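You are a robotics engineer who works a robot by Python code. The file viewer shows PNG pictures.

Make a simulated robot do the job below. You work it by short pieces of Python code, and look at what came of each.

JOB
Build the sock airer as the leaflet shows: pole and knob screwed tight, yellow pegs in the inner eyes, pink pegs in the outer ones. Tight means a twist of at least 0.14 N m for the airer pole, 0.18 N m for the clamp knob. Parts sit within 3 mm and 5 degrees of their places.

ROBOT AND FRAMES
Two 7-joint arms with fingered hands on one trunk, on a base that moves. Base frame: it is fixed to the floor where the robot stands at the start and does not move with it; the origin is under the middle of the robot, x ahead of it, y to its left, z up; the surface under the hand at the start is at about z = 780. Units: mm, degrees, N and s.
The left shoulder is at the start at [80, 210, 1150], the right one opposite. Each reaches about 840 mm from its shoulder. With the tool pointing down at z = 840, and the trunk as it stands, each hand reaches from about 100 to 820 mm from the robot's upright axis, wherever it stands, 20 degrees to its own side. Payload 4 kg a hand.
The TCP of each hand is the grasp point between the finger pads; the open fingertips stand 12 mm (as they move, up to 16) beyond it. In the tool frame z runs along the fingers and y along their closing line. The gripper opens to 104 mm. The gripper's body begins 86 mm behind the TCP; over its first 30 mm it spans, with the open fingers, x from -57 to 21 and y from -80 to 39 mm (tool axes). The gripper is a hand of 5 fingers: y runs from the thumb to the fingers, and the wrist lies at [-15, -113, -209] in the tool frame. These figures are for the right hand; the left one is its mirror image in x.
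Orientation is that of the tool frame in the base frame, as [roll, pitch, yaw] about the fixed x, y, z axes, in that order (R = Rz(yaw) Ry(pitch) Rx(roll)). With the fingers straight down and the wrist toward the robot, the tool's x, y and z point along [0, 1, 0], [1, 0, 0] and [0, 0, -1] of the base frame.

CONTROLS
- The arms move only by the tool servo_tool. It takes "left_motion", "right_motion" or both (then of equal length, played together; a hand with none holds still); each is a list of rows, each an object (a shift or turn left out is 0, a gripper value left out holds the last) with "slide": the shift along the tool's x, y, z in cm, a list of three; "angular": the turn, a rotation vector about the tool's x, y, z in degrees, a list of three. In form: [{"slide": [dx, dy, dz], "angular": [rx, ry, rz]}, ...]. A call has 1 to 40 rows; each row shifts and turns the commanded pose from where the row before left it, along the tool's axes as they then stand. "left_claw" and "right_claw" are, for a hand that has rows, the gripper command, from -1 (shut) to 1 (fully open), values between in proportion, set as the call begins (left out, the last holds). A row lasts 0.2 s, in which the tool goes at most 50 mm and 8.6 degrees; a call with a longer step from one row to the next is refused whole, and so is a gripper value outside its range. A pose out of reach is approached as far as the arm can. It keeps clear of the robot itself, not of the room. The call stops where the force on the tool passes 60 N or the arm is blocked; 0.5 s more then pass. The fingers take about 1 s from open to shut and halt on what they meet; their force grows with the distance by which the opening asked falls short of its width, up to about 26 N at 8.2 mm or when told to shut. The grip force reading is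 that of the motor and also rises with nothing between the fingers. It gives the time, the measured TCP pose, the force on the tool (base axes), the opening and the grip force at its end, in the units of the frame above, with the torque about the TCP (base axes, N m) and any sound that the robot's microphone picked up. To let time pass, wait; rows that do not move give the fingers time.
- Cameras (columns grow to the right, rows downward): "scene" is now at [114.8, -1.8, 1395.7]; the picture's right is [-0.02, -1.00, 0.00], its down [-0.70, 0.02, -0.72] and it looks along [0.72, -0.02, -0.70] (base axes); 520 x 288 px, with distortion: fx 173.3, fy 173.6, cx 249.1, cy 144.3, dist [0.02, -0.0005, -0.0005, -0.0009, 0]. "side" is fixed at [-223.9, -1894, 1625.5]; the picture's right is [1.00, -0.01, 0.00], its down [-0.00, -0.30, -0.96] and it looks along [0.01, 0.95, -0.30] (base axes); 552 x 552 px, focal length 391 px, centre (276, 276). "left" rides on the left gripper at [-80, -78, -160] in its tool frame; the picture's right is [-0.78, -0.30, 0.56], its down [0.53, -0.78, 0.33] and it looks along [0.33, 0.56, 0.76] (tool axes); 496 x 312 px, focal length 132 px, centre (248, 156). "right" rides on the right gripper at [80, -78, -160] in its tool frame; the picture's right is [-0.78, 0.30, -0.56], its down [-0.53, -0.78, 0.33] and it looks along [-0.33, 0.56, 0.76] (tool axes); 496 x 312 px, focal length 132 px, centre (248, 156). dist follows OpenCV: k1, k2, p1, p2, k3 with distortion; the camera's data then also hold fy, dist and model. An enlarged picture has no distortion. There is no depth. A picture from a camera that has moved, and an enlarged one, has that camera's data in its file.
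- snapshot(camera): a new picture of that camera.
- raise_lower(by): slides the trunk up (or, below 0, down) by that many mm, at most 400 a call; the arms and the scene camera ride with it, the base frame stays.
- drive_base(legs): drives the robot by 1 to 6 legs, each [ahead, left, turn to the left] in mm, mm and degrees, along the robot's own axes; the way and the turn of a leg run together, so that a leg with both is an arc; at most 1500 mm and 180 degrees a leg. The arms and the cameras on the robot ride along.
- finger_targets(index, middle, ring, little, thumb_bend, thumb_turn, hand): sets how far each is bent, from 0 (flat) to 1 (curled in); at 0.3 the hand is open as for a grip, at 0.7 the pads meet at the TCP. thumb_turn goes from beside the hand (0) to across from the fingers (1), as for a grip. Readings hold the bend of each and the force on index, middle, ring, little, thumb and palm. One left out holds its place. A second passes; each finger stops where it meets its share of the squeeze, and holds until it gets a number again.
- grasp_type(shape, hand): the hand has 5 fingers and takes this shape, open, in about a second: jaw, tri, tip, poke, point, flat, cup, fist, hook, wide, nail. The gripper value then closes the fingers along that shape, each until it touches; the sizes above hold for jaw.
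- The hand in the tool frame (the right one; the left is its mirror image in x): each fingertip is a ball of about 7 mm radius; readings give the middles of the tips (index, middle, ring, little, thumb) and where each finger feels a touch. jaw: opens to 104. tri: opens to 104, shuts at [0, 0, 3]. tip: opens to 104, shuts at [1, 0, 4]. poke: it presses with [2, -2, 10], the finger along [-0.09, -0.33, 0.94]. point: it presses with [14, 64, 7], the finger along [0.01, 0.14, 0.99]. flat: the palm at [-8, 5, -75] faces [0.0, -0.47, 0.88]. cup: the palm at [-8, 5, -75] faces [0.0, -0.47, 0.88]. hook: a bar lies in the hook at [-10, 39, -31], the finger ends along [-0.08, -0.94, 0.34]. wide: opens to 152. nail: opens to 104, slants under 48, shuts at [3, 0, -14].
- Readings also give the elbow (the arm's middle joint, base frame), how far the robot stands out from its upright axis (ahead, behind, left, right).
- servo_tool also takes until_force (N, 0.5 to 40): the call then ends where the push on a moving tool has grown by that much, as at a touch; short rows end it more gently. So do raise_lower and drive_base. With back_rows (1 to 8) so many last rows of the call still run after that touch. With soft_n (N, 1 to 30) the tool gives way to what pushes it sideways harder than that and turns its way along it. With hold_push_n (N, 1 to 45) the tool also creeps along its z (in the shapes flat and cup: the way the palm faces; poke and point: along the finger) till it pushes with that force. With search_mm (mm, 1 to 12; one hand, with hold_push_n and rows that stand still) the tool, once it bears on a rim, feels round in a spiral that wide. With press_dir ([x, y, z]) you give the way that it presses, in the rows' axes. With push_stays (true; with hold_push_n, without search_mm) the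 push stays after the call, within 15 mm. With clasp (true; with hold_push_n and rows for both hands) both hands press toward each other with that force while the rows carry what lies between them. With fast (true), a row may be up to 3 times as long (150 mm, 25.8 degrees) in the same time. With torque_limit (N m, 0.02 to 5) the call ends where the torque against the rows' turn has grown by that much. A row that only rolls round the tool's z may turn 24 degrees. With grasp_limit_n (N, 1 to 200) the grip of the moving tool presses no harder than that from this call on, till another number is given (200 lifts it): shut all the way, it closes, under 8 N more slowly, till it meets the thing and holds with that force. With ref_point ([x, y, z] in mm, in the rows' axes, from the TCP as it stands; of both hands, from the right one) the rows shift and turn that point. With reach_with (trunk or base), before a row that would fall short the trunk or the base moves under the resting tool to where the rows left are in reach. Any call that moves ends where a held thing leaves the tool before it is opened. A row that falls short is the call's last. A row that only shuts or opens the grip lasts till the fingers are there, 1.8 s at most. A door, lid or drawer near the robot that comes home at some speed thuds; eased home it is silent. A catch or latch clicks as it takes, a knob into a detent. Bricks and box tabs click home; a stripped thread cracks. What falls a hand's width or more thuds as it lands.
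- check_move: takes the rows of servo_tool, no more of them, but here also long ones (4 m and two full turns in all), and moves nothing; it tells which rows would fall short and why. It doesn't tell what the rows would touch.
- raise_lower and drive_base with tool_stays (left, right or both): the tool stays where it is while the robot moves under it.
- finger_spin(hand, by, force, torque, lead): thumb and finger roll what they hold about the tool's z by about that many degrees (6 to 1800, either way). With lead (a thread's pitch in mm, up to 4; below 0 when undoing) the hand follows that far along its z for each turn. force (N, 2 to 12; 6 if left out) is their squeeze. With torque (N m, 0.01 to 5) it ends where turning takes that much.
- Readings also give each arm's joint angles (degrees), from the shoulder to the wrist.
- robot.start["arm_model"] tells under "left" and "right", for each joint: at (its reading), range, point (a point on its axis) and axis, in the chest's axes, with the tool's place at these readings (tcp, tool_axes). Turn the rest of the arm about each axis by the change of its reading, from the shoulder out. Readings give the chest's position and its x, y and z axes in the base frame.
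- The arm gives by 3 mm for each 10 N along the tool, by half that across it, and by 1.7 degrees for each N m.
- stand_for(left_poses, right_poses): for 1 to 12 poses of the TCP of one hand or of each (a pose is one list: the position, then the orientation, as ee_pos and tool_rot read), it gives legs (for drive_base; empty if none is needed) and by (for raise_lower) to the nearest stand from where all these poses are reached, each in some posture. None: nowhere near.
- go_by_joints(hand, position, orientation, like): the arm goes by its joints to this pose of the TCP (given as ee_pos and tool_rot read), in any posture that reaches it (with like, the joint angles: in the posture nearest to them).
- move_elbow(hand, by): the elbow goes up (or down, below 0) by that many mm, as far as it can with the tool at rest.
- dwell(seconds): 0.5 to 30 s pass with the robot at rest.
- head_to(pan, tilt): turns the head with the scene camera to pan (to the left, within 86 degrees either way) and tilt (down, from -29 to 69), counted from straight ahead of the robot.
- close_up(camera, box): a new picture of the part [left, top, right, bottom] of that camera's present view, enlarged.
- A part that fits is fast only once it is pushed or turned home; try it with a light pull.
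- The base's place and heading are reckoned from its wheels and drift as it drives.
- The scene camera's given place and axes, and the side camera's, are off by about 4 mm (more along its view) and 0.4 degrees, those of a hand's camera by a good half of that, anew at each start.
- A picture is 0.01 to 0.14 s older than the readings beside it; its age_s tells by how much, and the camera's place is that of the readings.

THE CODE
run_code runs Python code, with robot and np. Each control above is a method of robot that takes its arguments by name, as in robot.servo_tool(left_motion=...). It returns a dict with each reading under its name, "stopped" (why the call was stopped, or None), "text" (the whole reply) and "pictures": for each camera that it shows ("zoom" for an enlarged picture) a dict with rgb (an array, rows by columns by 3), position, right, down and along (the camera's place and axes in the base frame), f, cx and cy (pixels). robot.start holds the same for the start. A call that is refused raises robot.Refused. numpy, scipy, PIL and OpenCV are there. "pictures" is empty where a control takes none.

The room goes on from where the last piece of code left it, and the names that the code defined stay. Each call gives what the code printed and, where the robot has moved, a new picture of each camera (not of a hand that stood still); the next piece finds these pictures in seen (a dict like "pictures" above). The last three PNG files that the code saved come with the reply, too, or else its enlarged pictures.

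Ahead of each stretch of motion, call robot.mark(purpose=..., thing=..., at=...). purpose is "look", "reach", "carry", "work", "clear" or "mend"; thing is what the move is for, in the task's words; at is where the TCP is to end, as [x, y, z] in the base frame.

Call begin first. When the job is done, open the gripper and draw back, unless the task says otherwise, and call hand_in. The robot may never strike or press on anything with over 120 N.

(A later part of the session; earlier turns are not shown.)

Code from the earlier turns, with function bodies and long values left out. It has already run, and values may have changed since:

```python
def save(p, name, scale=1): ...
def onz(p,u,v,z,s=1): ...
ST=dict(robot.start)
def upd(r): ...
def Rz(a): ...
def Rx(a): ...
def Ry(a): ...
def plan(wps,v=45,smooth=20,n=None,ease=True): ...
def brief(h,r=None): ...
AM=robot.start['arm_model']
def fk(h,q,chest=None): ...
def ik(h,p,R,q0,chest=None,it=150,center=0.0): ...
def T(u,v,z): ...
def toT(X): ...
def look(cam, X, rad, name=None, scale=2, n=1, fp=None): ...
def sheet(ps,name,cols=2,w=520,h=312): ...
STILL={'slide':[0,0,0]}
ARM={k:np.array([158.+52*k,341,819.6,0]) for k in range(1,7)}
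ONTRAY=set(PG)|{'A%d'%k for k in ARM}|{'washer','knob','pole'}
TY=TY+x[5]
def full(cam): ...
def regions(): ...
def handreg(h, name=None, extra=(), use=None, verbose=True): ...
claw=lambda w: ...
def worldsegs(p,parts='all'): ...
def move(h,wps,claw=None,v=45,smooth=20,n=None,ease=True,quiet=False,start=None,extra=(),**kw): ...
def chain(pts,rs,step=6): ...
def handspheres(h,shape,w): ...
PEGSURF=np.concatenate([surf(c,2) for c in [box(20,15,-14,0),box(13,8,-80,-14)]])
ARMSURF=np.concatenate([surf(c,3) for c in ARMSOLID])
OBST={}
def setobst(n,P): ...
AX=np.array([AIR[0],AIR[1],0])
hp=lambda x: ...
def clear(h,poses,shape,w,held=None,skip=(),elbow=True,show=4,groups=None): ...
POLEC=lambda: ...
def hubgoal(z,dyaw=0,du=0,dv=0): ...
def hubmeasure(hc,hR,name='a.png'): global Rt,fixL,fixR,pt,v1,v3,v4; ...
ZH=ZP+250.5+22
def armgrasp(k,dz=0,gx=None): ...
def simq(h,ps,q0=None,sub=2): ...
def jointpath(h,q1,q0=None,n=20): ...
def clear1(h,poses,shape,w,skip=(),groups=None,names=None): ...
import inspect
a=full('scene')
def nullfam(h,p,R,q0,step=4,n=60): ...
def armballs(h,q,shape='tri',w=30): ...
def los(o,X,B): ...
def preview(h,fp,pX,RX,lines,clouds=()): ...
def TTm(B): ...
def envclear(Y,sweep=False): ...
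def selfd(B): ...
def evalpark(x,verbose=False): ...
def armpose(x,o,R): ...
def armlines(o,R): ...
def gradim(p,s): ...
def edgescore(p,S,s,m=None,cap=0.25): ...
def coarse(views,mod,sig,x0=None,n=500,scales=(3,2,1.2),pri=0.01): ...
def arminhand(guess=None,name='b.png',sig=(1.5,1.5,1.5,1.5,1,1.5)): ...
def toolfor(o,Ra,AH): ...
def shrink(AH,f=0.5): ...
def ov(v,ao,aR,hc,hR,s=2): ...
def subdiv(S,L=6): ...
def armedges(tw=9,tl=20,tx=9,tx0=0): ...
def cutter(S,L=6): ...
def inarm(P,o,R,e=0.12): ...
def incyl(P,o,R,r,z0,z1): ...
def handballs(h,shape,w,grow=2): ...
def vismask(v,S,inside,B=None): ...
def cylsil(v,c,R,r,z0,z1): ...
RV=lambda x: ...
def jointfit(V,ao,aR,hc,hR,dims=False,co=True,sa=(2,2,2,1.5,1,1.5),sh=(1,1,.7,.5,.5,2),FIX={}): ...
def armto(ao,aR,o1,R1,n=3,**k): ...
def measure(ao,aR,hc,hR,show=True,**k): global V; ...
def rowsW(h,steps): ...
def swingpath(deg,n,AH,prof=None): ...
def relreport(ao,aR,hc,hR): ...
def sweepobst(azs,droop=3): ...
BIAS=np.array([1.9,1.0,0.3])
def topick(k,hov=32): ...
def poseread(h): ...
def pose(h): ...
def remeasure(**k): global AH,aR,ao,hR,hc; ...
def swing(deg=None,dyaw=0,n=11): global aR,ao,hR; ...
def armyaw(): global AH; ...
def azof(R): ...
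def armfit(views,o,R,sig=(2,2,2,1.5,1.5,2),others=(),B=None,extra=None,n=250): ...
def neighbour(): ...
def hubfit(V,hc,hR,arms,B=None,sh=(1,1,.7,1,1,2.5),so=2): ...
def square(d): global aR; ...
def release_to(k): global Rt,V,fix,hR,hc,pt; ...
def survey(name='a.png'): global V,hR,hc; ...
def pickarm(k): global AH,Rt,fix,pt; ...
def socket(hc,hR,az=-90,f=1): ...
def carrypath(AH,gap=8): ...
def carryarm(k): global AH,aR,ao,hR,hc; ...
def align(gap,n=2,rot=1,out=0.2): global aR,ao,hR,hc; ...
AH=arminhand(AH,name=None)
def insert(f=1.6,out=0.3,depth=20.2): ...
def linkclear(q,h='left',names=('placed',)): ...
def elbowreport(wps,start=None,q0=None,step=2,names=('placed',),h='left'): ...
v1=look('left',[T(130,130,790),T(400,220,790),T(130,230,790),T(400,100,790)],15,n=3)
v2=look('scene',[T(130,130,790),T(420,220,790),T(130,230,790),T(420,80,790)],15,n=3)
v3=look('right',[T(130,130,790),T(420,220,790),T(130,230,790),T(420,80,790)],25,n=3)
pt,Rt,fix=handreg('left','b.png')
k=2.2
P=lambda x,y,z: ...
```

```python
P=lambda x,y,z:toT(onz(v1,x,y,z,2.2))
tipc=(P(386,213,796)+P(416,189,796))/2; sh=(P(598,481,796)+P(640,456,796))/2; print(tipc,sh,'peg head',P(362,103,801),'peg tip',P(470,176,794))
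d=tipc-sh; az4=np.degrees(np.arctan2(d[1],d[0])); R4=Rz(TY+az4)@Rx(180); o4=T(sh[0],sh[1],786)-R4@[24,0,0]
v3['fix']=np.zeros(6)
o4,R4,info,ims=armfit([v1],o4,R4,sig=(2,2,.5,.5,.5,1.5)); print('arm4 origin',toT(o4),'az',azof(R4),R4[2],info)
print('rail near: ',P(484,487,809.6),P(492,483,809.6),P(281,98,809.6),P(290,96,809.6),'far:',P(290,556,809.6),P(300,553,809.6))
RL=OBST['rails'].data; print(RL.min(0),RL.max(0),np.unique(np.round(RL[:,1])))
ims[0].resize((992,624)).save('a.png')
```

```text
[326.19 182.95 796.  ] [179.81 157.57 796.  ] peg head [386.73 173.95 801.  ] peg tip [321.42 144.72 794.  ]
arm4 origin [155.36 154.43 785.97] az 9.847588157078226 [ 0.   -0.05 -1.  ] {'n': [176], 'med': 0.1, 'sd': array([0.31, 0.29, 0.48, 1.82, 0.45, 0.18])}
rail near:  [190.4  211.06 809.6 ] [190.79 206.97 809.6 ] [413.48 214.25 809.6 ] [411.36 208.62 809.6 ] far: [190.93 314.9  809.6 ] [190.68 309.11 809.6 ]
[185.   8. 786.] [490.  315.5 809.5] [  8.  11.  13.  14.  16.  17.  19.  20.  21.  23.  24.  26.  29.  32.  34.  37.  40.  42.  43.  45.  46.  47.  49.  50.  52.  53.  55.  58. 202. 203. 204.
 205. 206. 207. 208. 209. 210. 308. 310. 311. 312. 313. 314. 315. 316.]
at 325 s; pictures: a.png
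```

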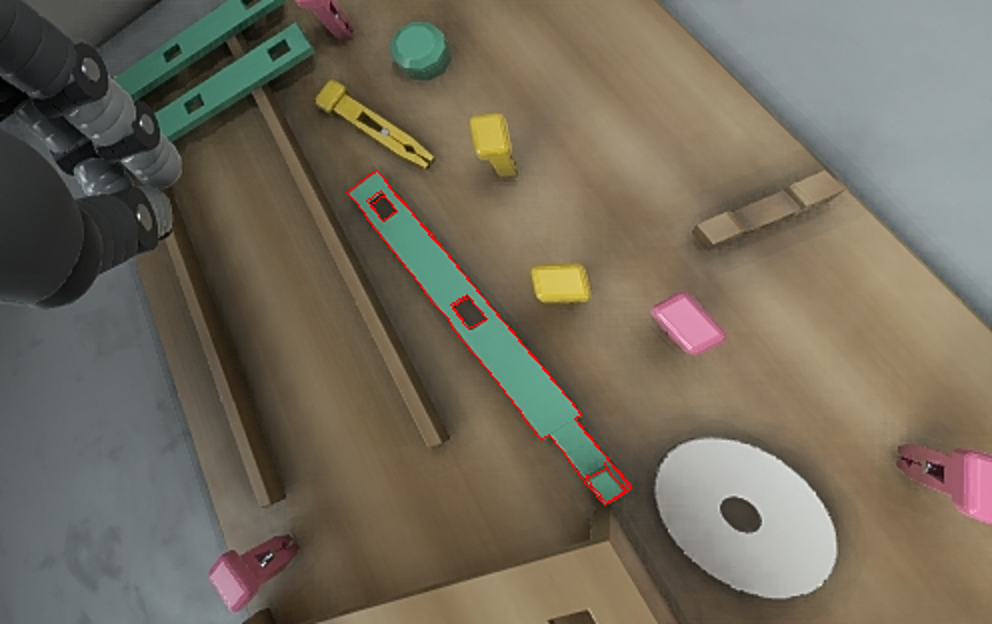

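```python
setobst('A4',TTm(np.c_[ARMSURF@R4.T+o4,np.zeros(len(ARMSURF))])[:,:3])
Y6R=Rz(TY+24)@Ry(90-2.5); Y6o=T(393,177,793.7); setobst('Y6',TTm(np.c_[PEGSURF@Rz(0).T@(Y6R@Rz(90)).T+Y6o,np.zeros(len(PEGSURF))])[:,:3]); print(OBST['Y6'].data.min(0),OBST['Y6'].data.max(0))
limL=np.array(AM['left']['range']); CH=(np.array(ST['chest position']),np.array(ST['chest axes']).T)
def invpose(az,sg,gx=55,dz=0):
    x=sg*Rz(TY+az)[:,0]; R=np.stack([x,np.cross([0,0,1.],x),[0,0,1.]],1); return T(AX[0],AX[1],ZH+3+dz)+Rz(TY+az)[:,0]*(26.1+gx),R
def bodyclear(h,q,chest=None,shape='tri',w=22,skip=()):
    p,R,pts,axs=fk(h,q,chest); S,G=handspheres(h,shape,w); B=TTm(np.vstack([np.c_[S[:,:3]@R.T+p,S[:,3]],np.array(chain([pts[5],pts[3],pts[1]],[48,62,55],25))]))
    D={n:(t.query(B[:,:3],distance_upper_bound=200)[0]-B[:,3]).min() for n,t in OBST.items() if n not in skip}
    D['table']=(np.hypot(np.clip(-40-0.04*B[:,1]-B[:,0],0,None),np.clip(B[:,2]-786,0,None))-B[:,3]).min()
    n=min(D,key=D.get); return round(D[n]),n
rg=np.random.default_rng(0); SEEDS=[limL[:,0]+(limL[:,1]-limL[:,0])*(0.15+0.7*rg.random(7)) for i in range(8)]
INV={}
for sg in (1,-1):
  for az in range(60,300,30):
    sweepobst([az+60*i for i in range(1,6)]); p,R=invpose(az,sg); out=[]
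    for dzc in (0,-120):
        ch=(CH[0]+[0,0,dzc],CH[1]); best=None
        for s_ in SEEDS:
            q,e,pts=ik('left',p,R,s_,ch,it=80,center=15)
            if e>1: continue
            m=np.minimum(q-limL[:,0],limL[:,1]-q).min(); c=bodyclear('left',q,ch); sc=min(m,20)+min(c[0],25)
            if best is None or sc>best[0]: best=(sc,q,m,c,toT(pts[3]))
        if best: INV[sg,az,dzc]=best; print(sg,az,dzc,np.round(best[1]),'marg',round(best[2]),best[3],np.round(best[4]))
save(a,'a.png',0.3)
```

```text
[317.18 138.48 785.64] [397.37 186.27 801.19]
1 120 -120 [ -12.   66. -106.   50. -138. -106.   67.] marg 9 (16, 'P3') [ 116.  196. 1012.]
1 150 0 [ -19.   51. -109.   42. -133. -101.   35.] marg 14 (20, 'Y3') [  73.  176. 1065.]
1 150 -120 [  -7.   65. -109.   69. -129.  -84.   31.] marg 31 (3, 'P3') [ 115.  218. 1004.]
1 180 0 [ -91.   39.   84.   48.  -75.   95. -133.] marg 16 (26, 'hub') [-182.   51. 1011.]
1 180 -120 [-102.   49.   92.   73.  -85.   86. -117.] marg 5 (26, 'hub') [-227.   17.  933.]
1 210 0 [ -43.   44.  -82.   36. -111.  -88.  -22.] marg 27 (26, 'hub') [   4.  110. 1028.]
1 210 -120 [ -94.   79.  132.   64. -117.   99. -158.] marg 13 (26, 'hub') [-194.  -59. 1084.]
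1 240 -120 [-72.  43.   4.  40.  22.  69. 137.] marg 35 (26, 'hub') [-103.   54.  894.]
-1 60 0 [-25.  39. -77.  42.  68.  90. 143.] marg 25 (10, 'hub') [  17.  175. 1011.]
-1 60 -120 [ -93.   62.  106.   69.  -76.   77. -167.] marg 5 (10, 'hub') [-192.  -30.  991.]
-1 90 0 [-71.  31.  20.  37.  19.  91. 129.] marg 24 (10, 'hub') [-121.  102.  980.]
-1 90 -120 [-71.  28.  14.  65.  26.  71. 115.] marg 36 (10, 'hub') [-125.  119.  852.]
-1 120 -120 [-80.  40.  27.  48.  20.  94.  93.] marg 21 (10, 'hub') [-139.   57.  886.]
at 325 s; pictures: a.png
```

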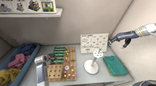

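```python
RB=TTm(armballs('right',ST['right_joint angles'],'tri',70)); 
def surf(B,n=40):
    d=np.random.default_rng(0).normal(size=(n,3)); d/=np.linalg.norm(d,axis=1,keepdims=True); return (B[:,None,:3]+B[:,None,3:]*d).reshape(-1,3)
setobst('rightarm',surf(RB,60))
def allclear(h,q,chest=None,shape='tri',w=22,held=None,skip=(),n=3):
    p,R,pts,axs=fk(h,q,chest); S,G=handspheres(h,shape,w); c=np.array(chain([pts[5],pts[3],pts[1]],[48,62,55],25)); B=np.vstack([np.c_[S[:,:3]@R.T+p,S[:,3]],c]); g=np.concatenate([G,['link']*len(c)])
    if held is not None: B=np.vstack([B,np.c_[held@R.T+p,np.zeros(len(held))]]); g=np.concatenate([g,['held']*len(held)])
    B=TTm(B); D={k:t.query(B[:,:3],distance_upper_bound=160)[0]-B[:,3] for k,t in OBST.items() if k not in skip}
    D['table']=np.hypot(np.clip(-40-0.04*B[:,1]-B[:,0],0,None),np.clip(B[:,2]-783,0,None))-B[:,3]; D['wall']=553-0.048*B[:,1]-B[:,0]-B[:,3]
    return sorted([(round(float(d.min())),k,str(g[d.argmin()])) for k,d in D.items() if np.isfinite(d.min())])[:n]
for sg,az,q0 in ((-1,90,[-71,31,20,37,19,91,129]),(-1,105,[-71,31,20,37,19,91,115]),(1,150,[-19,51,-109,42,-133,-101,35]),(1,170,[-30,47,-95,38,-120,-95,10])):
    sweepobst([az+60*i for i in range(1,6)]); print('==',sg,az); q=np.array(q0,float)
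    for gx,dz in ((55,0),(55,30),(110,50),(170,70),(230,80),(290,80),(55,-18),(130,-18),(200,-18)):
        p,R=invpose(az,sg,gx,dz); q1,e,pts=ik('left',p,R,q if dz>=0 else q0,it=100,center=15)
        if dz>=0: q=q1
        print(gx,dz,round(e),np.round(q1),np.round(toT(pts[3])),allclear('left',q1,skip=('A4','A5','A6')))
save(a,'a.png',0.3)
```

```text
== -1 90
55 0 0 [-66.  30.   9.  37.  27.  92. 127.] [-108.  111.  978.] [(10, 'hub', 'curled'), (14, 'pole', 'palm'), (27, 'placed', 'curled')]
55 30 0 [-62.  28.  -0.  46.  32.  88. 121.] [-102.  126.  973.] [(-9, 'hub', 'curled'), (11, 'pole', 'curled'), (12, 'placed', 'curled')]
110 50 0 [-54.  17.  -7.  64.  34.  80. 119.] [-115.  180.  955.] [(29, 'P1', 'link'), (41, 'hub', 'curled'), (45, 'Y2', 'link')]
170 70 0 [-44.   8. -10.  79.  32.  72. 122.] [-142.  224.  947.] [(34, 'P1', 'link'), (42, 'Y2', 'link'), (49, 'Y3', 'wrist')]
230 80 0 [-38.  -1.  -7.  90.  28.  66. 129.] [-178.  254.  947.] [(36, 'P1', 'wrist'), (39, 'Y2', 'wrist'), (42, 'Y3', 'wrist')]
290 80 0 [-41.  -9.   5.  96.  24.  63. 139.] [-209.  278.  954.] [(36, 'Y1', 'wrist'), (37, 'Y2', 'wrist'), (39, 'P2', 'wrist')]
55 -18 0 [-66.  32.  10.  30.  25.  96. 129.] [-105.  102.  983.] [(14, 'pole', 'palm'), (21, 'table', 'wrist'), (22, 'base', 'wrist')]
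130 -18 0 [-61.  17.   7.  52.  28.  89. 130.] [-129.  175.  954.] [(-11, 'P1', 'link'), (13, 'Y3', 'camera'), (19, 'Y2', 'link')]
200 -18 0 [-58.   5.  10.  64.  26.  85. 135.] [-157.  226.  947.] [(-47, 'P1', 'wrist'), (-18, 'Y2', 'link'), (-14, 'Y3', 'wrist')]
== -1 105
55 0 0 [-71.  37.  18.  27.  25. 104. 116.] [-112.   76.  997.] [(10, 'hub', 'curled'), (14, 'pole', 'palm'), (27, 'placed', 'curled')]
55 30 0 [-71.  34.  12.  37.  29.  98. 111.] [-114.   91.  988.] [(-9, 'hub', 'curled'), (11, 'pole', 'curled'), (12, 'placed', 'curled')]
110 50 0 [-67.  21.   3.  60.  35.  91. 104.] [-126.  155.  959.] [(41, 'hub', 'curled'), (51, 'P1', 'link'), (51, 'placed', 'curled')]
170 70 0 [-59.   9.  -4.  78.  37.  86. 101.] [-144.  213.  948.] [(53, 'P1', 'link'), (67, 'Y2', 'link'), (76, 'Y1', 'link')]
230 80 0 [-51.  -2.  -8.  90.  36.  82. 103.] [-176.  262.  948.] [(48, 'P1', 'wrist'), (66, 'Y2', 'wrist'), (79, 'Y1', 'link')]
290 80 0 [-46. -14.  -8.  99.  33.  81. 109.] [-219.  302.  960.] [(57, 'P1', 'wrist'), (57, 'Y2', 'wrist'), (65, 'Y1', 'wrist')]
55 -18 0 [-70.  40.  20.  18.  23. 109. 119.] [-105.   65. 1005.] [(14, 'pole', 'palm'), (21, 'table', 'wrist'), (22, 'base', 'wrist')]
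130 -18 0 [-71.  20.  11.  48.  32. 100. 114.] [-135.  156.  958.] [(18, 'P1', 'camera'), (21, 'table', 'wrist'), (47, 'Y2', 'camera')]
200 -18 0 [-66.   6.   5.  64.  36.  98. 113.] [-156.  226.  947.] [(3, 'P1', 'wrist'), (21, 'table', 'wrist'), (27, 'Y2', 'camera')]
== 1 150
55 0 0 [ -19.   51. -109.   42. -134. -100.   35.] [  73.  177. 1064.] [(19, 'Y3', 'link'), (24, 'P3', 'link'), (26, 'hub', 'index')]
55 30 0 [ -15.   55. -110.   50. -133.  -96.   33.] [  86.  191. 1079.] [(22, 'hub', 'index'), (24, 'placed', 'index'), (40, 'Y3', 'link')]
110 50 0 [  -5.   55. -116.   69. -135.  -89.   24.] [  94.  229. 1084.] [(27, 'Y3', 'wrist'), (31, 'P1', 'wrist'), (54, 'P3', 'wrist')]
170 70 0 [   1.   56. -123.   84. -136.  -84.   14.] [  97.  256. 1090.] [(28, 'P1', 'wrist'), (45, 'Y3', 'wrist'), (47, 'Y2', 'wrist')]
230 80 0 [   4.   57. -130.   95. -136.  -82.    4.] [  97.  269. 1092.] [(48, 'P1', 'wrist'), (55, 'rightarm', 'fingers'), (57, 'Y2', 'wrist')]
290 80 0 [   4.   56. -138.  102. -136.  -82.   -8.] [  96.  264. 1090.] [(66, 'rightarm', 'fingers'), (85, 'P1', 'wrist'), (86, 'Y1', 'link')]
55 -18 0 [ -22.   49. -108.   36. -133. -104.   36.] [  63.  166. 1056.] [(7, 'Y3', 'link'), (15, 'P3', 'link'), (21, 'table', 'wrist')]
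130 -18 0 [  -9.   47. -117.   57. -139.  -98.   23.] [  67.  216. 1050.] [(-17, 'P1', 'link'), (-17, 'Y3', 'link'), (0, 'Y2', 'link')]
200 -18 0 [  -2.   46. -128.   70. -141.  -95.   12.] [  65.  243. 1046.] [(-33, 'P1', 'wrist'), (-16, 'Y2', 'link'), (2, 'Y1', 'link')]
== 1 170
55 0 0 [ -20.   48. -105.   48. -127.  -91.   13.] [  60.  174. 1050.] [(18, 'Y3', 'link'), (22, 'P1', 'link'), (26, 'hub', 'index')]
55 30 0 [ -17.   51. -106.   55. -126.  -86.   11.] [  73.  186. 1062.] [(22, 'hub', 'index'), (24, 'placed', 'index'), (38, 'Y3', 'link')]
110 50 0 [ -13.   50. -110.   69. -126.  -81.    1.] [  74.  201. 1060.] [(44, 'P1', 'link'), (57, 'Y3', 'link'), (60, 'pole', 'camera')]
170 70 0 [ -12.   49. -113.   81. -125.  -77.  -10.] [  70.  205. 1055.] [(23, 'rightarm', 'curled'), (64, 'P1', 'link'), (74, 'Y2', 'link')]
230 80 0 [ -15.   46. -115.   88. -123.  -75.  -21.] [  60.  196. 1045.] [(-9, 'rightarm', 'curled'), (86, 'P1', 'link'), (89, 'Y2', 'link')]
290 80 0 [ -21.   42. -116.   91. -122.  -75.  -31.] [  42.  178. 1031.] [(-13, 'rightarm', 'palm'), (90, 'Y1', 'link'), (95, 'Y2', 'link')]
55 -18 0 [ -23.   46. -104.   42. -127.  -93.   15.] [  51.  165. 1044.] [(8, 'Y3', 'link'), (11, 'P1', 'link'), (21, 'table', 'wrist')]
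130 -18 0 [ -19.   43. -109.   56. -129.  -90.    2.] [  43.  184. 1031.] [(-6, 'P1', 'link'), (16, 'Y2', 'link'), (21, 'table', 'wrist')]
200 -18 0 [ -20.   39. -113.   64. -130.  -88.   -8.] [  30.  187. 1018.] [(19, 'rightarm', 'curled'), (21, 'P1', 'link'), (28, 'table', 'wrist')]
at 325 s; pictures: a.png
```

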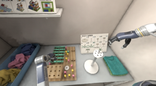

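```python
sweepobst([92,152,212]); g=armgrasp(5); G=g[0]-BIAS; wps=[(T(400,268,930),g[1]),(G+[0,0,60],g[1]),(G+[0,0,30],g[1])]
o=clear('left',plan([pose('left')]+wps,v=10,smooth=25),'tri',33,show=4)
robot.mark(purpose='reach',thing='airer arm 5',at=g[0].tolist())
r=move('left',wps,claw=claw(33),smooth=25)
pt,Rt,fix=handreg('left'); print(toT(pt))
def seearm(k):
    # the arm on the rails, in the tool frame
    o,R=T(*ARM[k][:3]),Rz(TY-90); return arminhand((Rt.T@(o-pt),Rt.T@R),sig=(1,1,1,.5,.5,.7))
A5=seearm(5); print('by landmarks',Rt.T@(T(*ARM[5][:3])+Rz(TY-90)@[60,0,-5]-pt))
```

```text
clear: [('A5', (19.1, 'indextip', 29)), ('A6', (22.7, 'indextip', 29)), ('rails', (31.3, 'fingers', 29)), ('table', (49.4, 'thumbtip', 29))]
8 rows; err [-3.29 -1.87 -1.2 ] [ 0.   -0.   -0.27]
left t 326.9 pos [937.9, 262.9, 848.9] rot [180.0, 0.0, 99.6] F [0.2, 0.3, -0.1] T [-0.01, 0.04, 0.01] open 33.0 grip 0.1 ff [0.0, 0.1, 0.1, 0.0, 0.1, 0.0] q [-22.1, 52.4, 67.9, 59.6, -25.2, -56.3, -38.4] elbow [603.8, 52.0, 1060.4] stopped None
  > left joints allow a turn about the tool's z of: [70.0, -90.0]
left true-read [0.51 0.64 0.21] [-0.56 -1.86  0.93] in tool [ 0.55  0.61 -0.21] {'n': [216, 54], 'med': 0.84, 'sd': array([0.82, 0.43, 1.02, 0.46, 0.64, 0.42])}
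[413.01 279.61 846.51]
arm in tool [61.81  6.58 27.99] at grip [ 1.86  7.42 33.49] rot [ 0.19  0.47 -0.82] {'n': [400], 'med': 0.08, 'sd': array([0.1 , 0.36, 0.73, 0.29, 0.7 , 0.33])}
by landmarks [ 1.82  4.04 32.02]
at 327 s; pictures: scene, left, side, b.png
```

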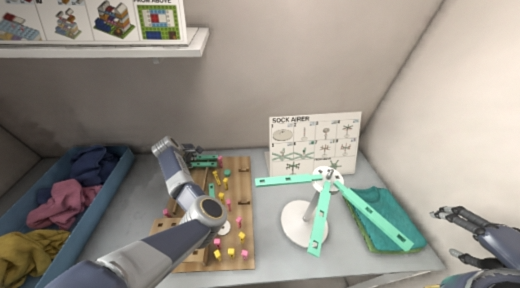

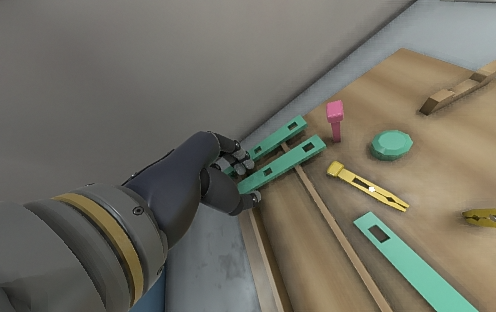

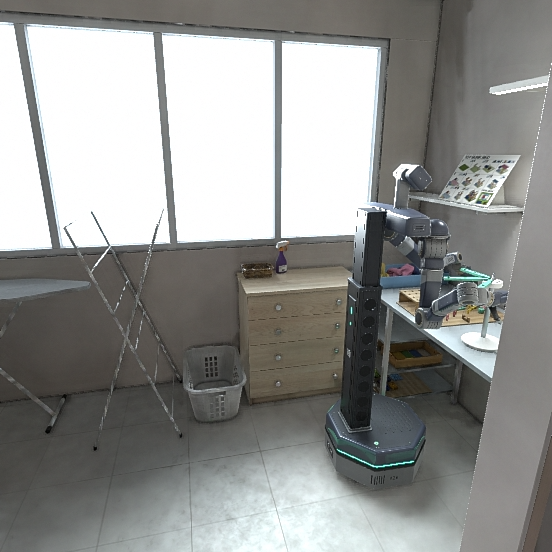

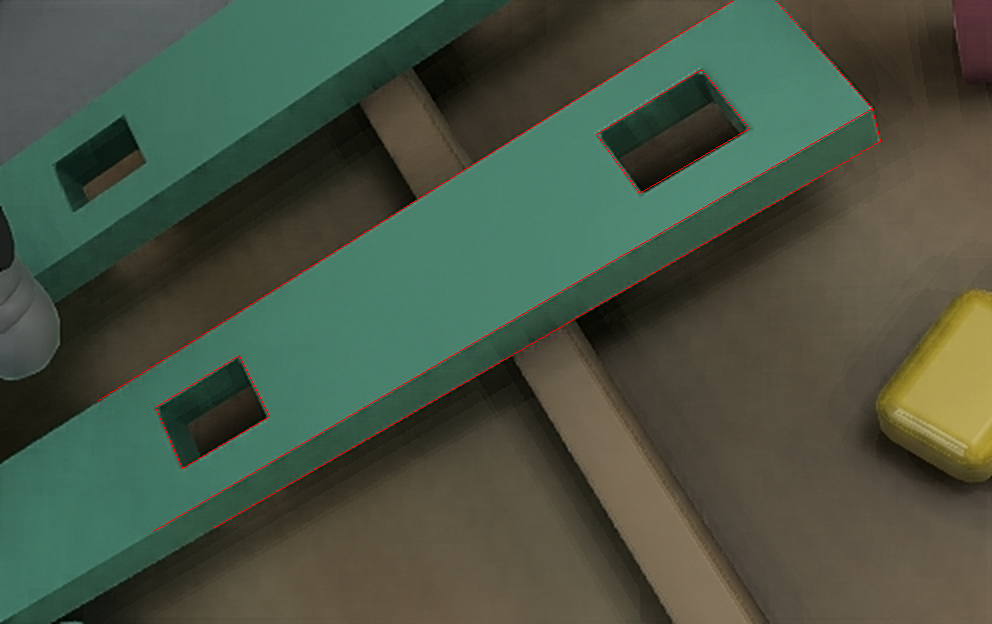

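```python
p,R=pose('left'); print(toT(p))
vL=look('left',[T(410,170,820),T(480,170,820),T(410,290,820),T(480,290,820)],10,n=3); vS=look('scene',[T(410,165,820),T(480,165,820),T(410,350,820),T(480,350,820)],10,n=3)
B=handballs('left','tri',33); out=[]
for k in (5,6):
    for v,off in ((vL,-BIAS),(vS,0)):
        o,Ra,info,ims=armfit([v],T(*ARM[k][:3])+off,Rz(TY-90),sig=(2.5,2.5,.4,.1,.1,1),B=B if v is vL else armballs('left',ST['left_joint angles'])); print(k,v['cam'],toT(o+Ra@[60,0,-5]),azof(Ra),R.T@(o+Ra@[60,0,-5]-p),info['n'],info['med']); out+=ims
sheet(out,'a.png',2,620,390)
```

```text
[412.4  279.06 846.3 ]
5 left [419.95 280.9  812.61] -89.66038361859782 [ 1.87  7.54 33.69] [251] 0.1
5 scene [423.61 281.6  814.64] -89.77199649672298 [ 2.59 11.2  31.66] [190] 0.18
6 left [466.85 280.75 812.31] -89.90266925810478 [ 1.94 54.45 33.99] [181] 0.12
6 scene [470.41 281.5  814.55] -90.07417461810417 [ 2.71 58.   31.75] [164] 0.24
at 327 s; pictures: a.png
```

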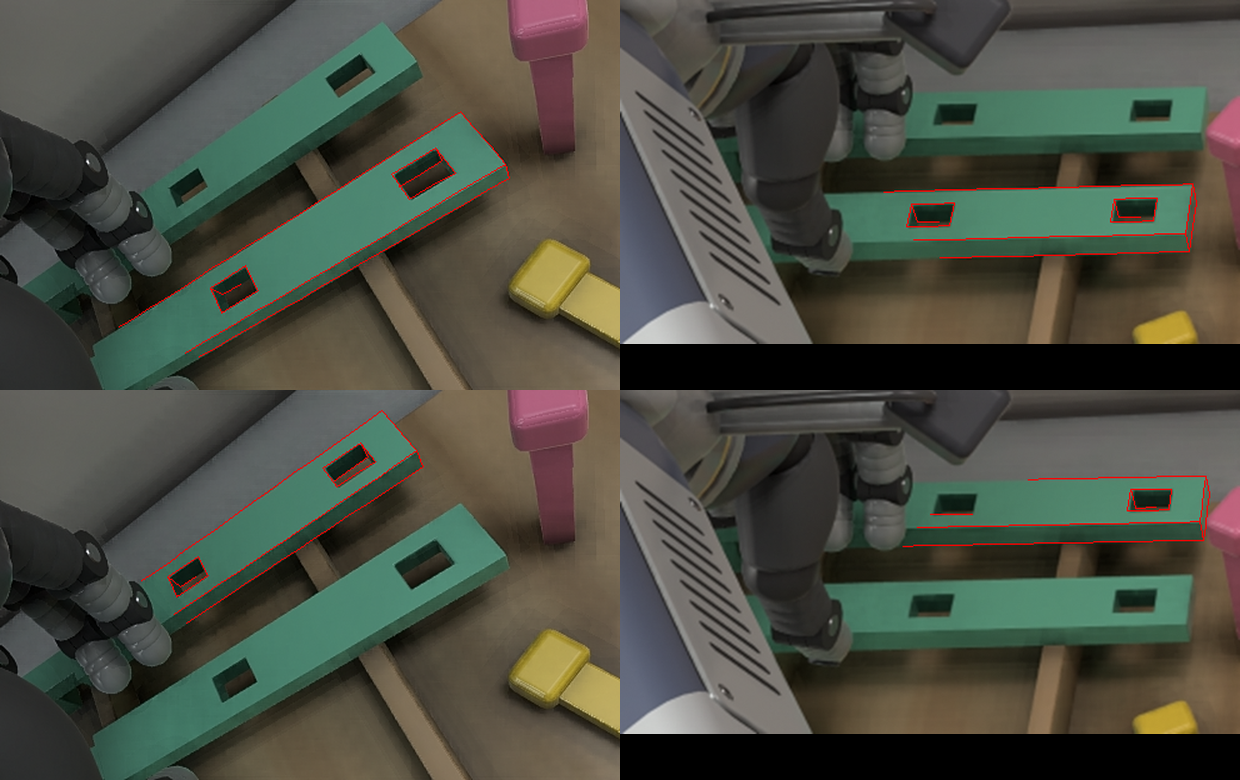

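```python
ARM[5][0]=423.3
def toolrows(steps): return [{'slide':(np.array(d,float)/10).tolist(),'angular':[0,0,0]} for d in steps]
def down_to_arm(A,w=None,yoff=1.0,zt=2.6):
    c=A[0]+A[1]@[60,0,-5]; d=c-[0,yoff,zt]; print('to go (tool)',d); f=np.array([.12,.22,.26,.24,.16]); l=np.array([.4,.45,.15,0,0])
    kw={} if w is None else {'left_claw':claw(w)}
    r=upd(robot.servo_tool(left_motion=toolrows([(d[0]*b,d[1]*b,d[2]*a_) for a_,b in zip(f,l)]),**kw)); brief('left')
    return arminhand((A[0]-d,A[1]),sig=(1.2,1.2,1.2,.5,.5,1))
A5=down_to_arm(A5,29)
```

```text
to go (tool) [ 1.86  6.42 30.89]
left t 328.4 pos [947.0, 266.8, 822.0] rot [179.1, -0.2, 99.8] F [-0.4, -0.1, 8.2] T [0.08, -0.29, -0.02] open 29.3 grip 0.1 ff [0.0, 7.9, 0.0, 0.0, 0.0, 0.1] q [-19.4, 51.4, 67.2, 53.3, -24.3, -50.4, -38.1] elbow [602.5, 62.5, 1053.8] stopped None
arm in tool [61.05 -2.73  2.51] at grip [ 1.08 -2.11  7.81] rot [ 0.92  0.28 -0.67] {'n': [394], 'med': 0.08, 'sd': array([0.11, 0.31, 0.66, 0.3 , 0.61, 0.29])}
at 328 s; pictures: scene, left, side, b.png
```

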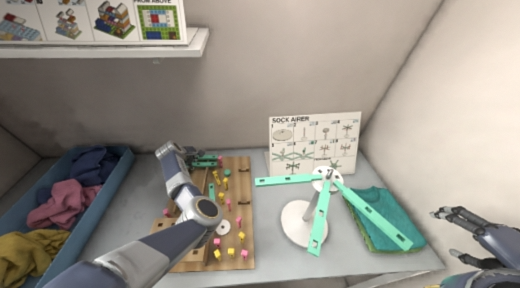

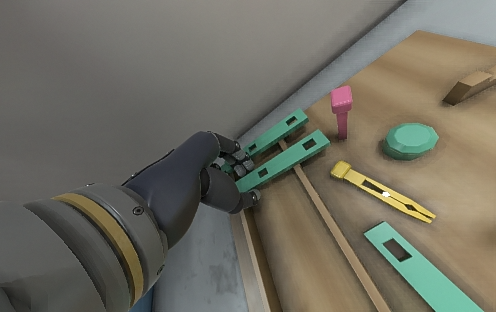

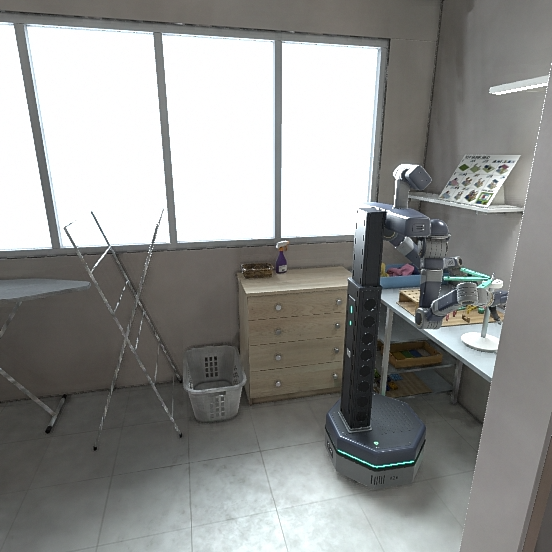

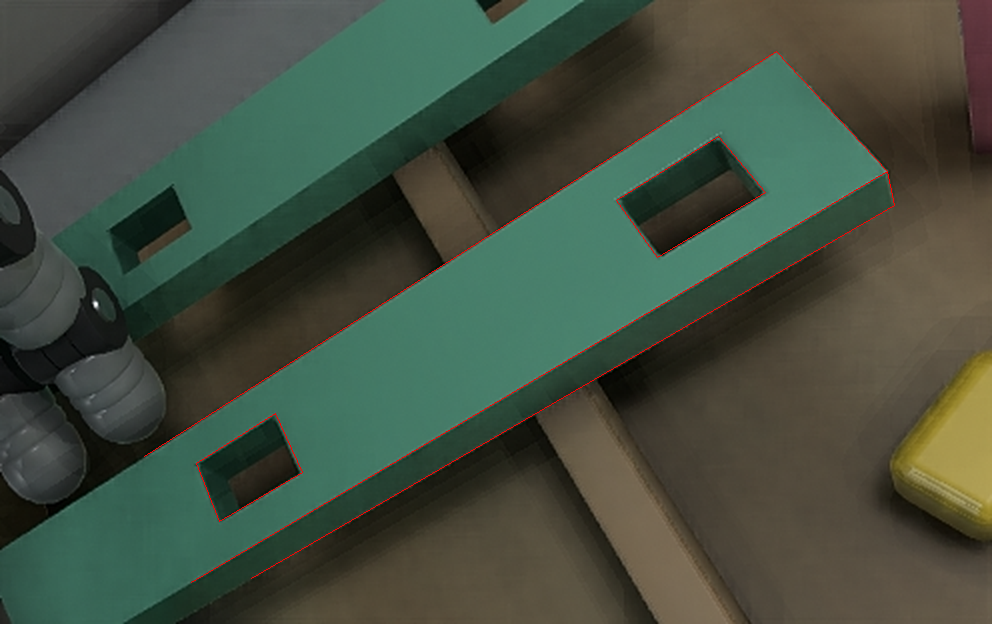

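```python
print(ST['left_touch'],ST['left_fingertips'])
p,R=pose('left'); vS=look('scene',[p,p+[30,0,0]],35,n=3); vL=look('left',[p+[20,0,0]],30,n=3); vD=look('side',[p+[20,0,0]],40,n=3); vR=look('right',[p+[20,0,0]],40,n=3)
sheet([vS,vL,vD,vR],'a.png',2,620,400)
```

```text
[None, [9.3, 36.3, 1.0], None, None, None] [[-8.4, 21.8, 4.1], [8.8, 19.9, 2.9], [24.5, -6.2, -55.1], [36.2, -7.3, -61.3], [-0.1, -22.0, 2.7]]
at 328 s; pictures: a.png
```

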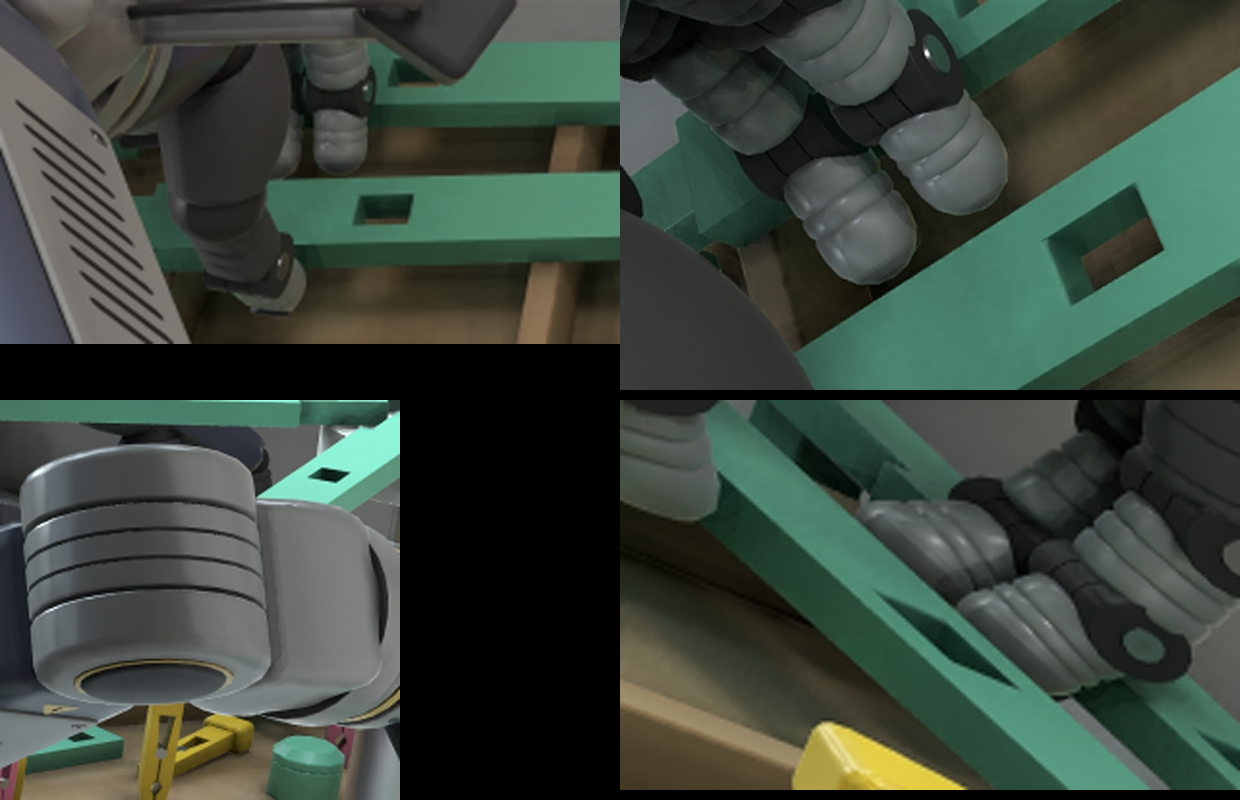

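```python
r=upd(robot.servo_tool(left_motion=toolrows([(0.5,-3.5,-1),(0.5,-3.5,0),(0,0,1)]))); brief('left'); print(r.get('left_touch'))
A5=arminhand((A5[0]+[-1,6,-5],A5[1]),sig=(1.2,1.5,1.5,.5,.5,1.5))
```

```text
left t 329.3 pos [939.5, 266.3, 820.8] rot [179.2, -0.2, 99.8] F [-1.6, -0.6, 3.1] T [0.04, -0.13, -0.03] open 28.9 grip 0.1 ff [0.1, 3.9, 0.0, 0.1, 0.0, 0.0] q [-20.6, 50.3, 67.6, 55.6, -23.3, -51.3, -38.7] elbow [599.1, 62.2, 1050.6] stopped None
[None, [8.2, 39.6, -0.2], None, None, None]
arm in tool [60.7   1.3   4.49] at grip [0.68 2.76 9.05] rot [-2.56 -0.38 -1.19] {'n': [392], 'med': 0.26, 'sd': array([0.1 , 0.39, 0.74, 0.37, 0.7 , 0.35])}
at 329 s; pictures: scene, left, side, b.png
```

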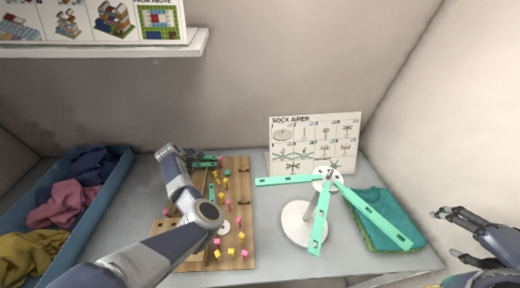

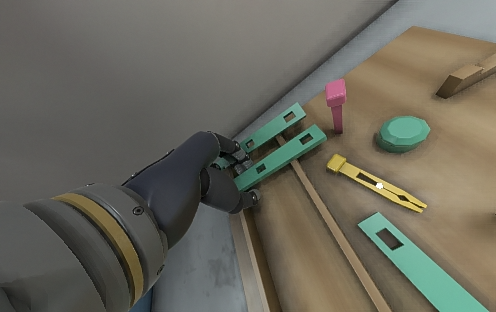

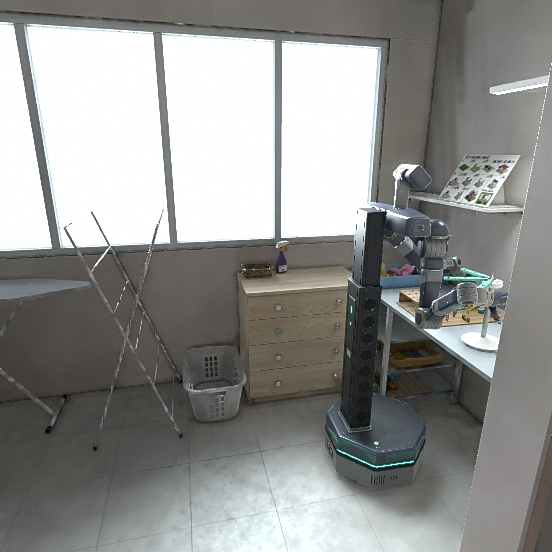

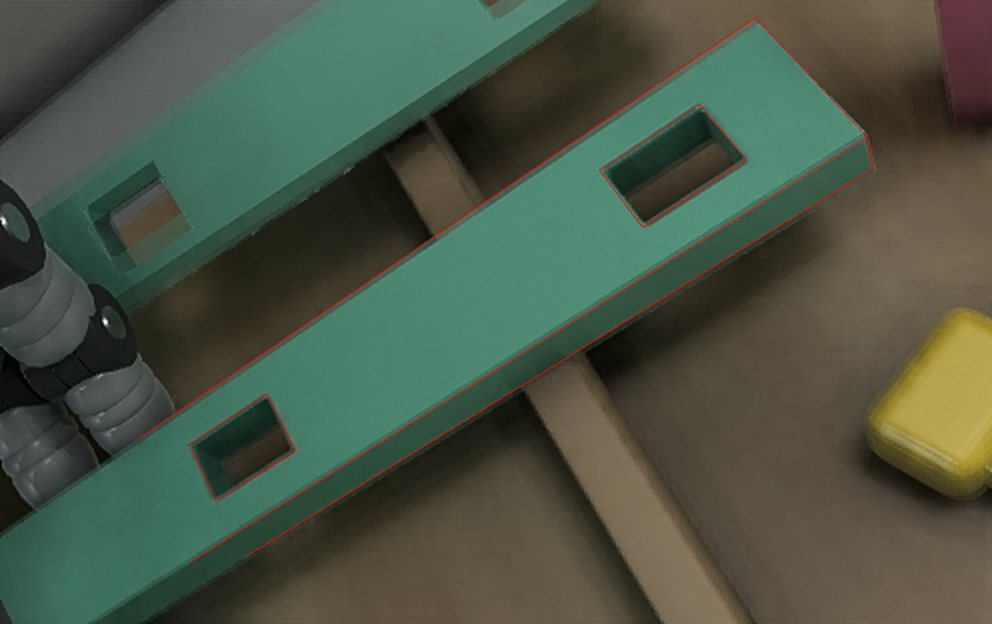

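```python
r=upd(robot.dwell(seconds=0.5)); brief('left'); print(r.get('left_touch'))
A5=arminhand((np.array([60.7,2.5,0]),A5[1]@Rx(0)),sig=(1.2,2,2,1.5,.7,1.5))
p,R=pose('left'); vS=look('scene',[T(410,165,820),T(490,165,820),T(410,350,820),T(490,350,820)],10,n=1); vL=look('left',[T(410,170,820),T(490,170,820),T(410,290,820),T(490,290,820)],10,n=1); vR=look('right',[T(410,165,820),T(490,165,820),T(410,350,820),T(490,350,820)],10,n=1)
sheet([vS,vL,vR],'a.png',2,620,400)
```

```text
left t 330.0 pos [937.6, 265.5, 817.4] rot [179.9, 0.0, 99.6] F [-0.7, -0.2, 0.4] T [-0.01, -0.02, 0.0] open 28.5 grip 0.0 ff [0.0, 0.0, 0.0, 0.1, 0.0, 0.1] q [-20.4, 50.4, 67.6, 55.0, -23.7, -51.5, -38.5] elbow [597.6, 62.5, 1046.8] stopped None
None
arm in tool [60.93  2.02 -2.01] at grip [0.98 3.95 3.24] rot [ 0.08  0.23 -1.85] {'n': [388], 'med': 0.08, 'sd': array([0.11, 0.31, 0.66, 0.3 , 0.61, 0.3 ])}
at 330 s; pictures: scene, side, b.png, a.png
```

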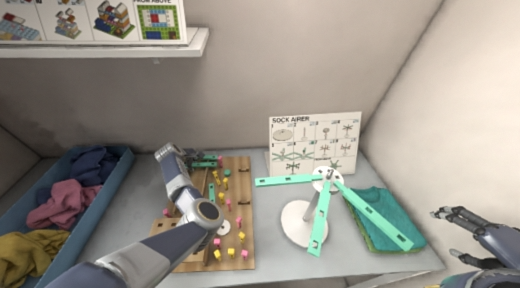

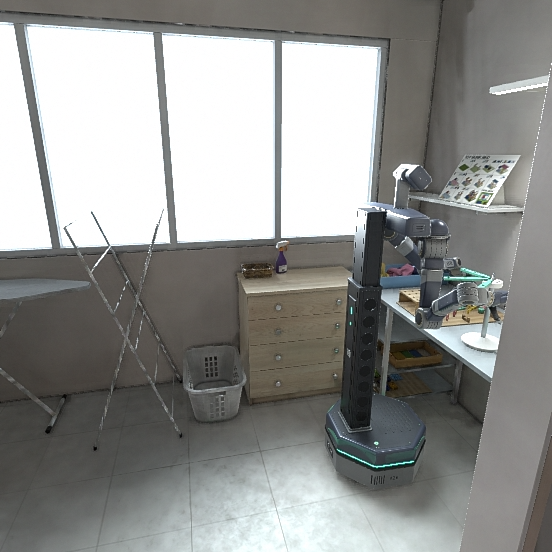

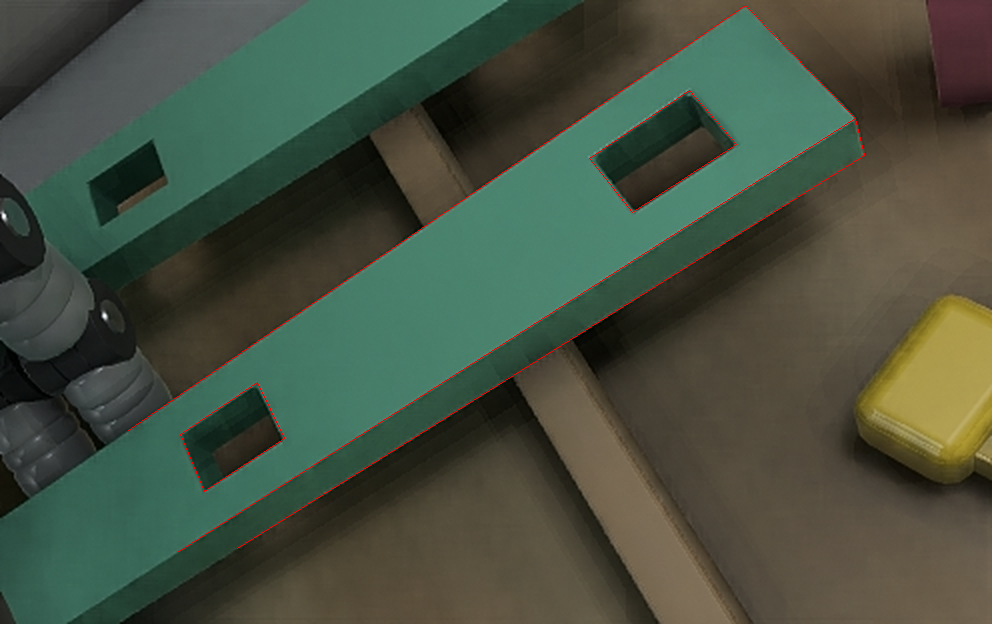

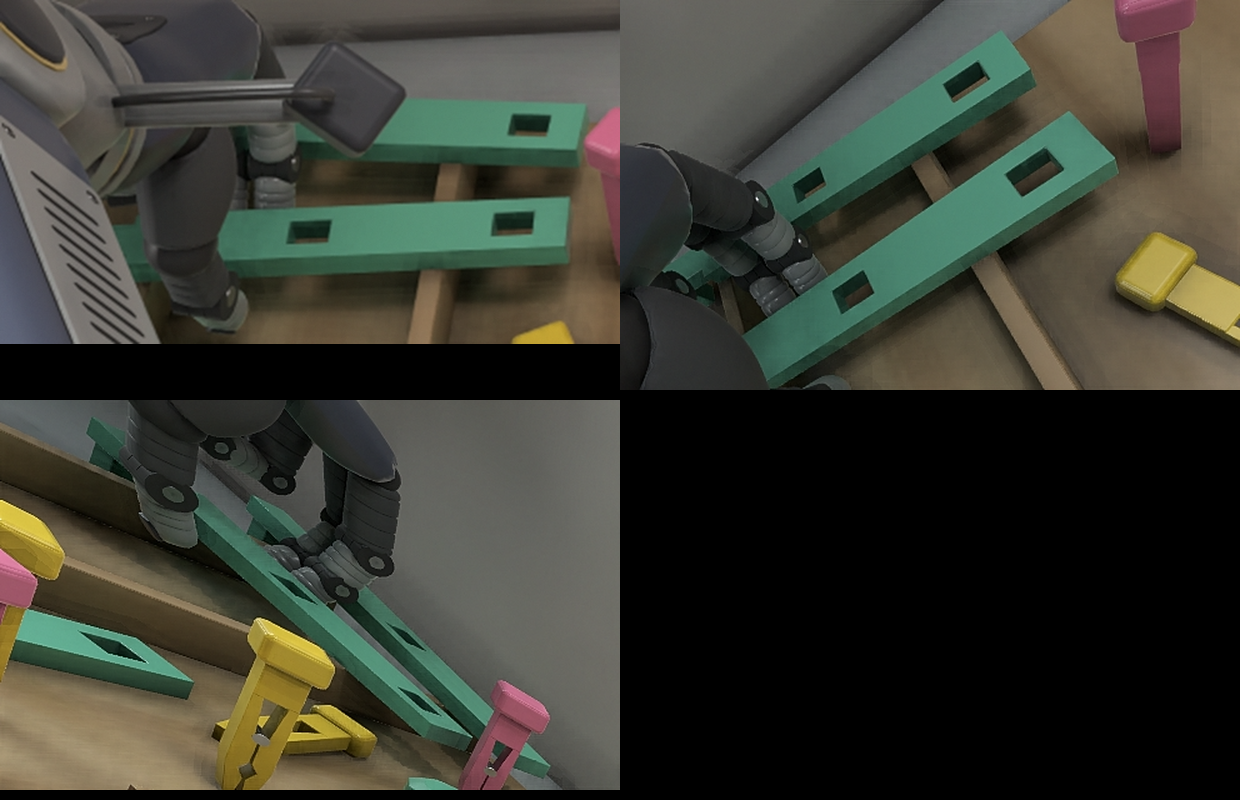

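```python
def close_arm(k,A,zt=2.6,N=16):
    global AH
    dz=(A[0]+A[1]@[60,0,-5])[2]-zt; dz=dz if abs(dz)>0.5 else 0
    r=upd(robot.servo_tool(left_motion=toolrows([(0,0,dz)])+[STILL]*3,left_claw=-1,grasp_limit_n=N)); brief('left'); print(r.get('left_touch'))
    ONTRAY.discard('A%d'%k); OBST.pop('A%d'%k,None)
    AH=arminhand((np.array([A[0][0],-1,-2.5]),np.diag([-1,1,-1.])),sig=(1.5,2,1.5,1.5,1,2))
close_arm(5,A5)
```

```text
left t 331.5 pos [937.9, 266.0, 818.1] rot [179.9, 0.0, 99.6] F [-0.1, 0.9, 0.7] T [0.05, 0.0, -0.01] open 17.2 grip 16.2 ff [7.2, 8.3, 0.1, 0.0, 15.5, 0.0] q [-20.2, 50.3, 67.6, 54.9, -23.6, -51.4, -38.6] elbow [600.4, 62.2, 1046.6] stopped None
[[-9.0, 10.7, 3.7], [7.7, 9.8, 3.9], None, None, [0.3, -11.2, 2.2]]
arm in tool [60.36 -3.96 -3.28] at grip [ 0.49 -0.58  2.16] rot [ 0.64  0.4  -3.29] {'n': [388], 'med': 0.08, 'sd': array([0.13, 0.34, 0.68, 0.29, 0.63, 0.32])}
at 331 s; pictures: scene, left, side, b.png
```

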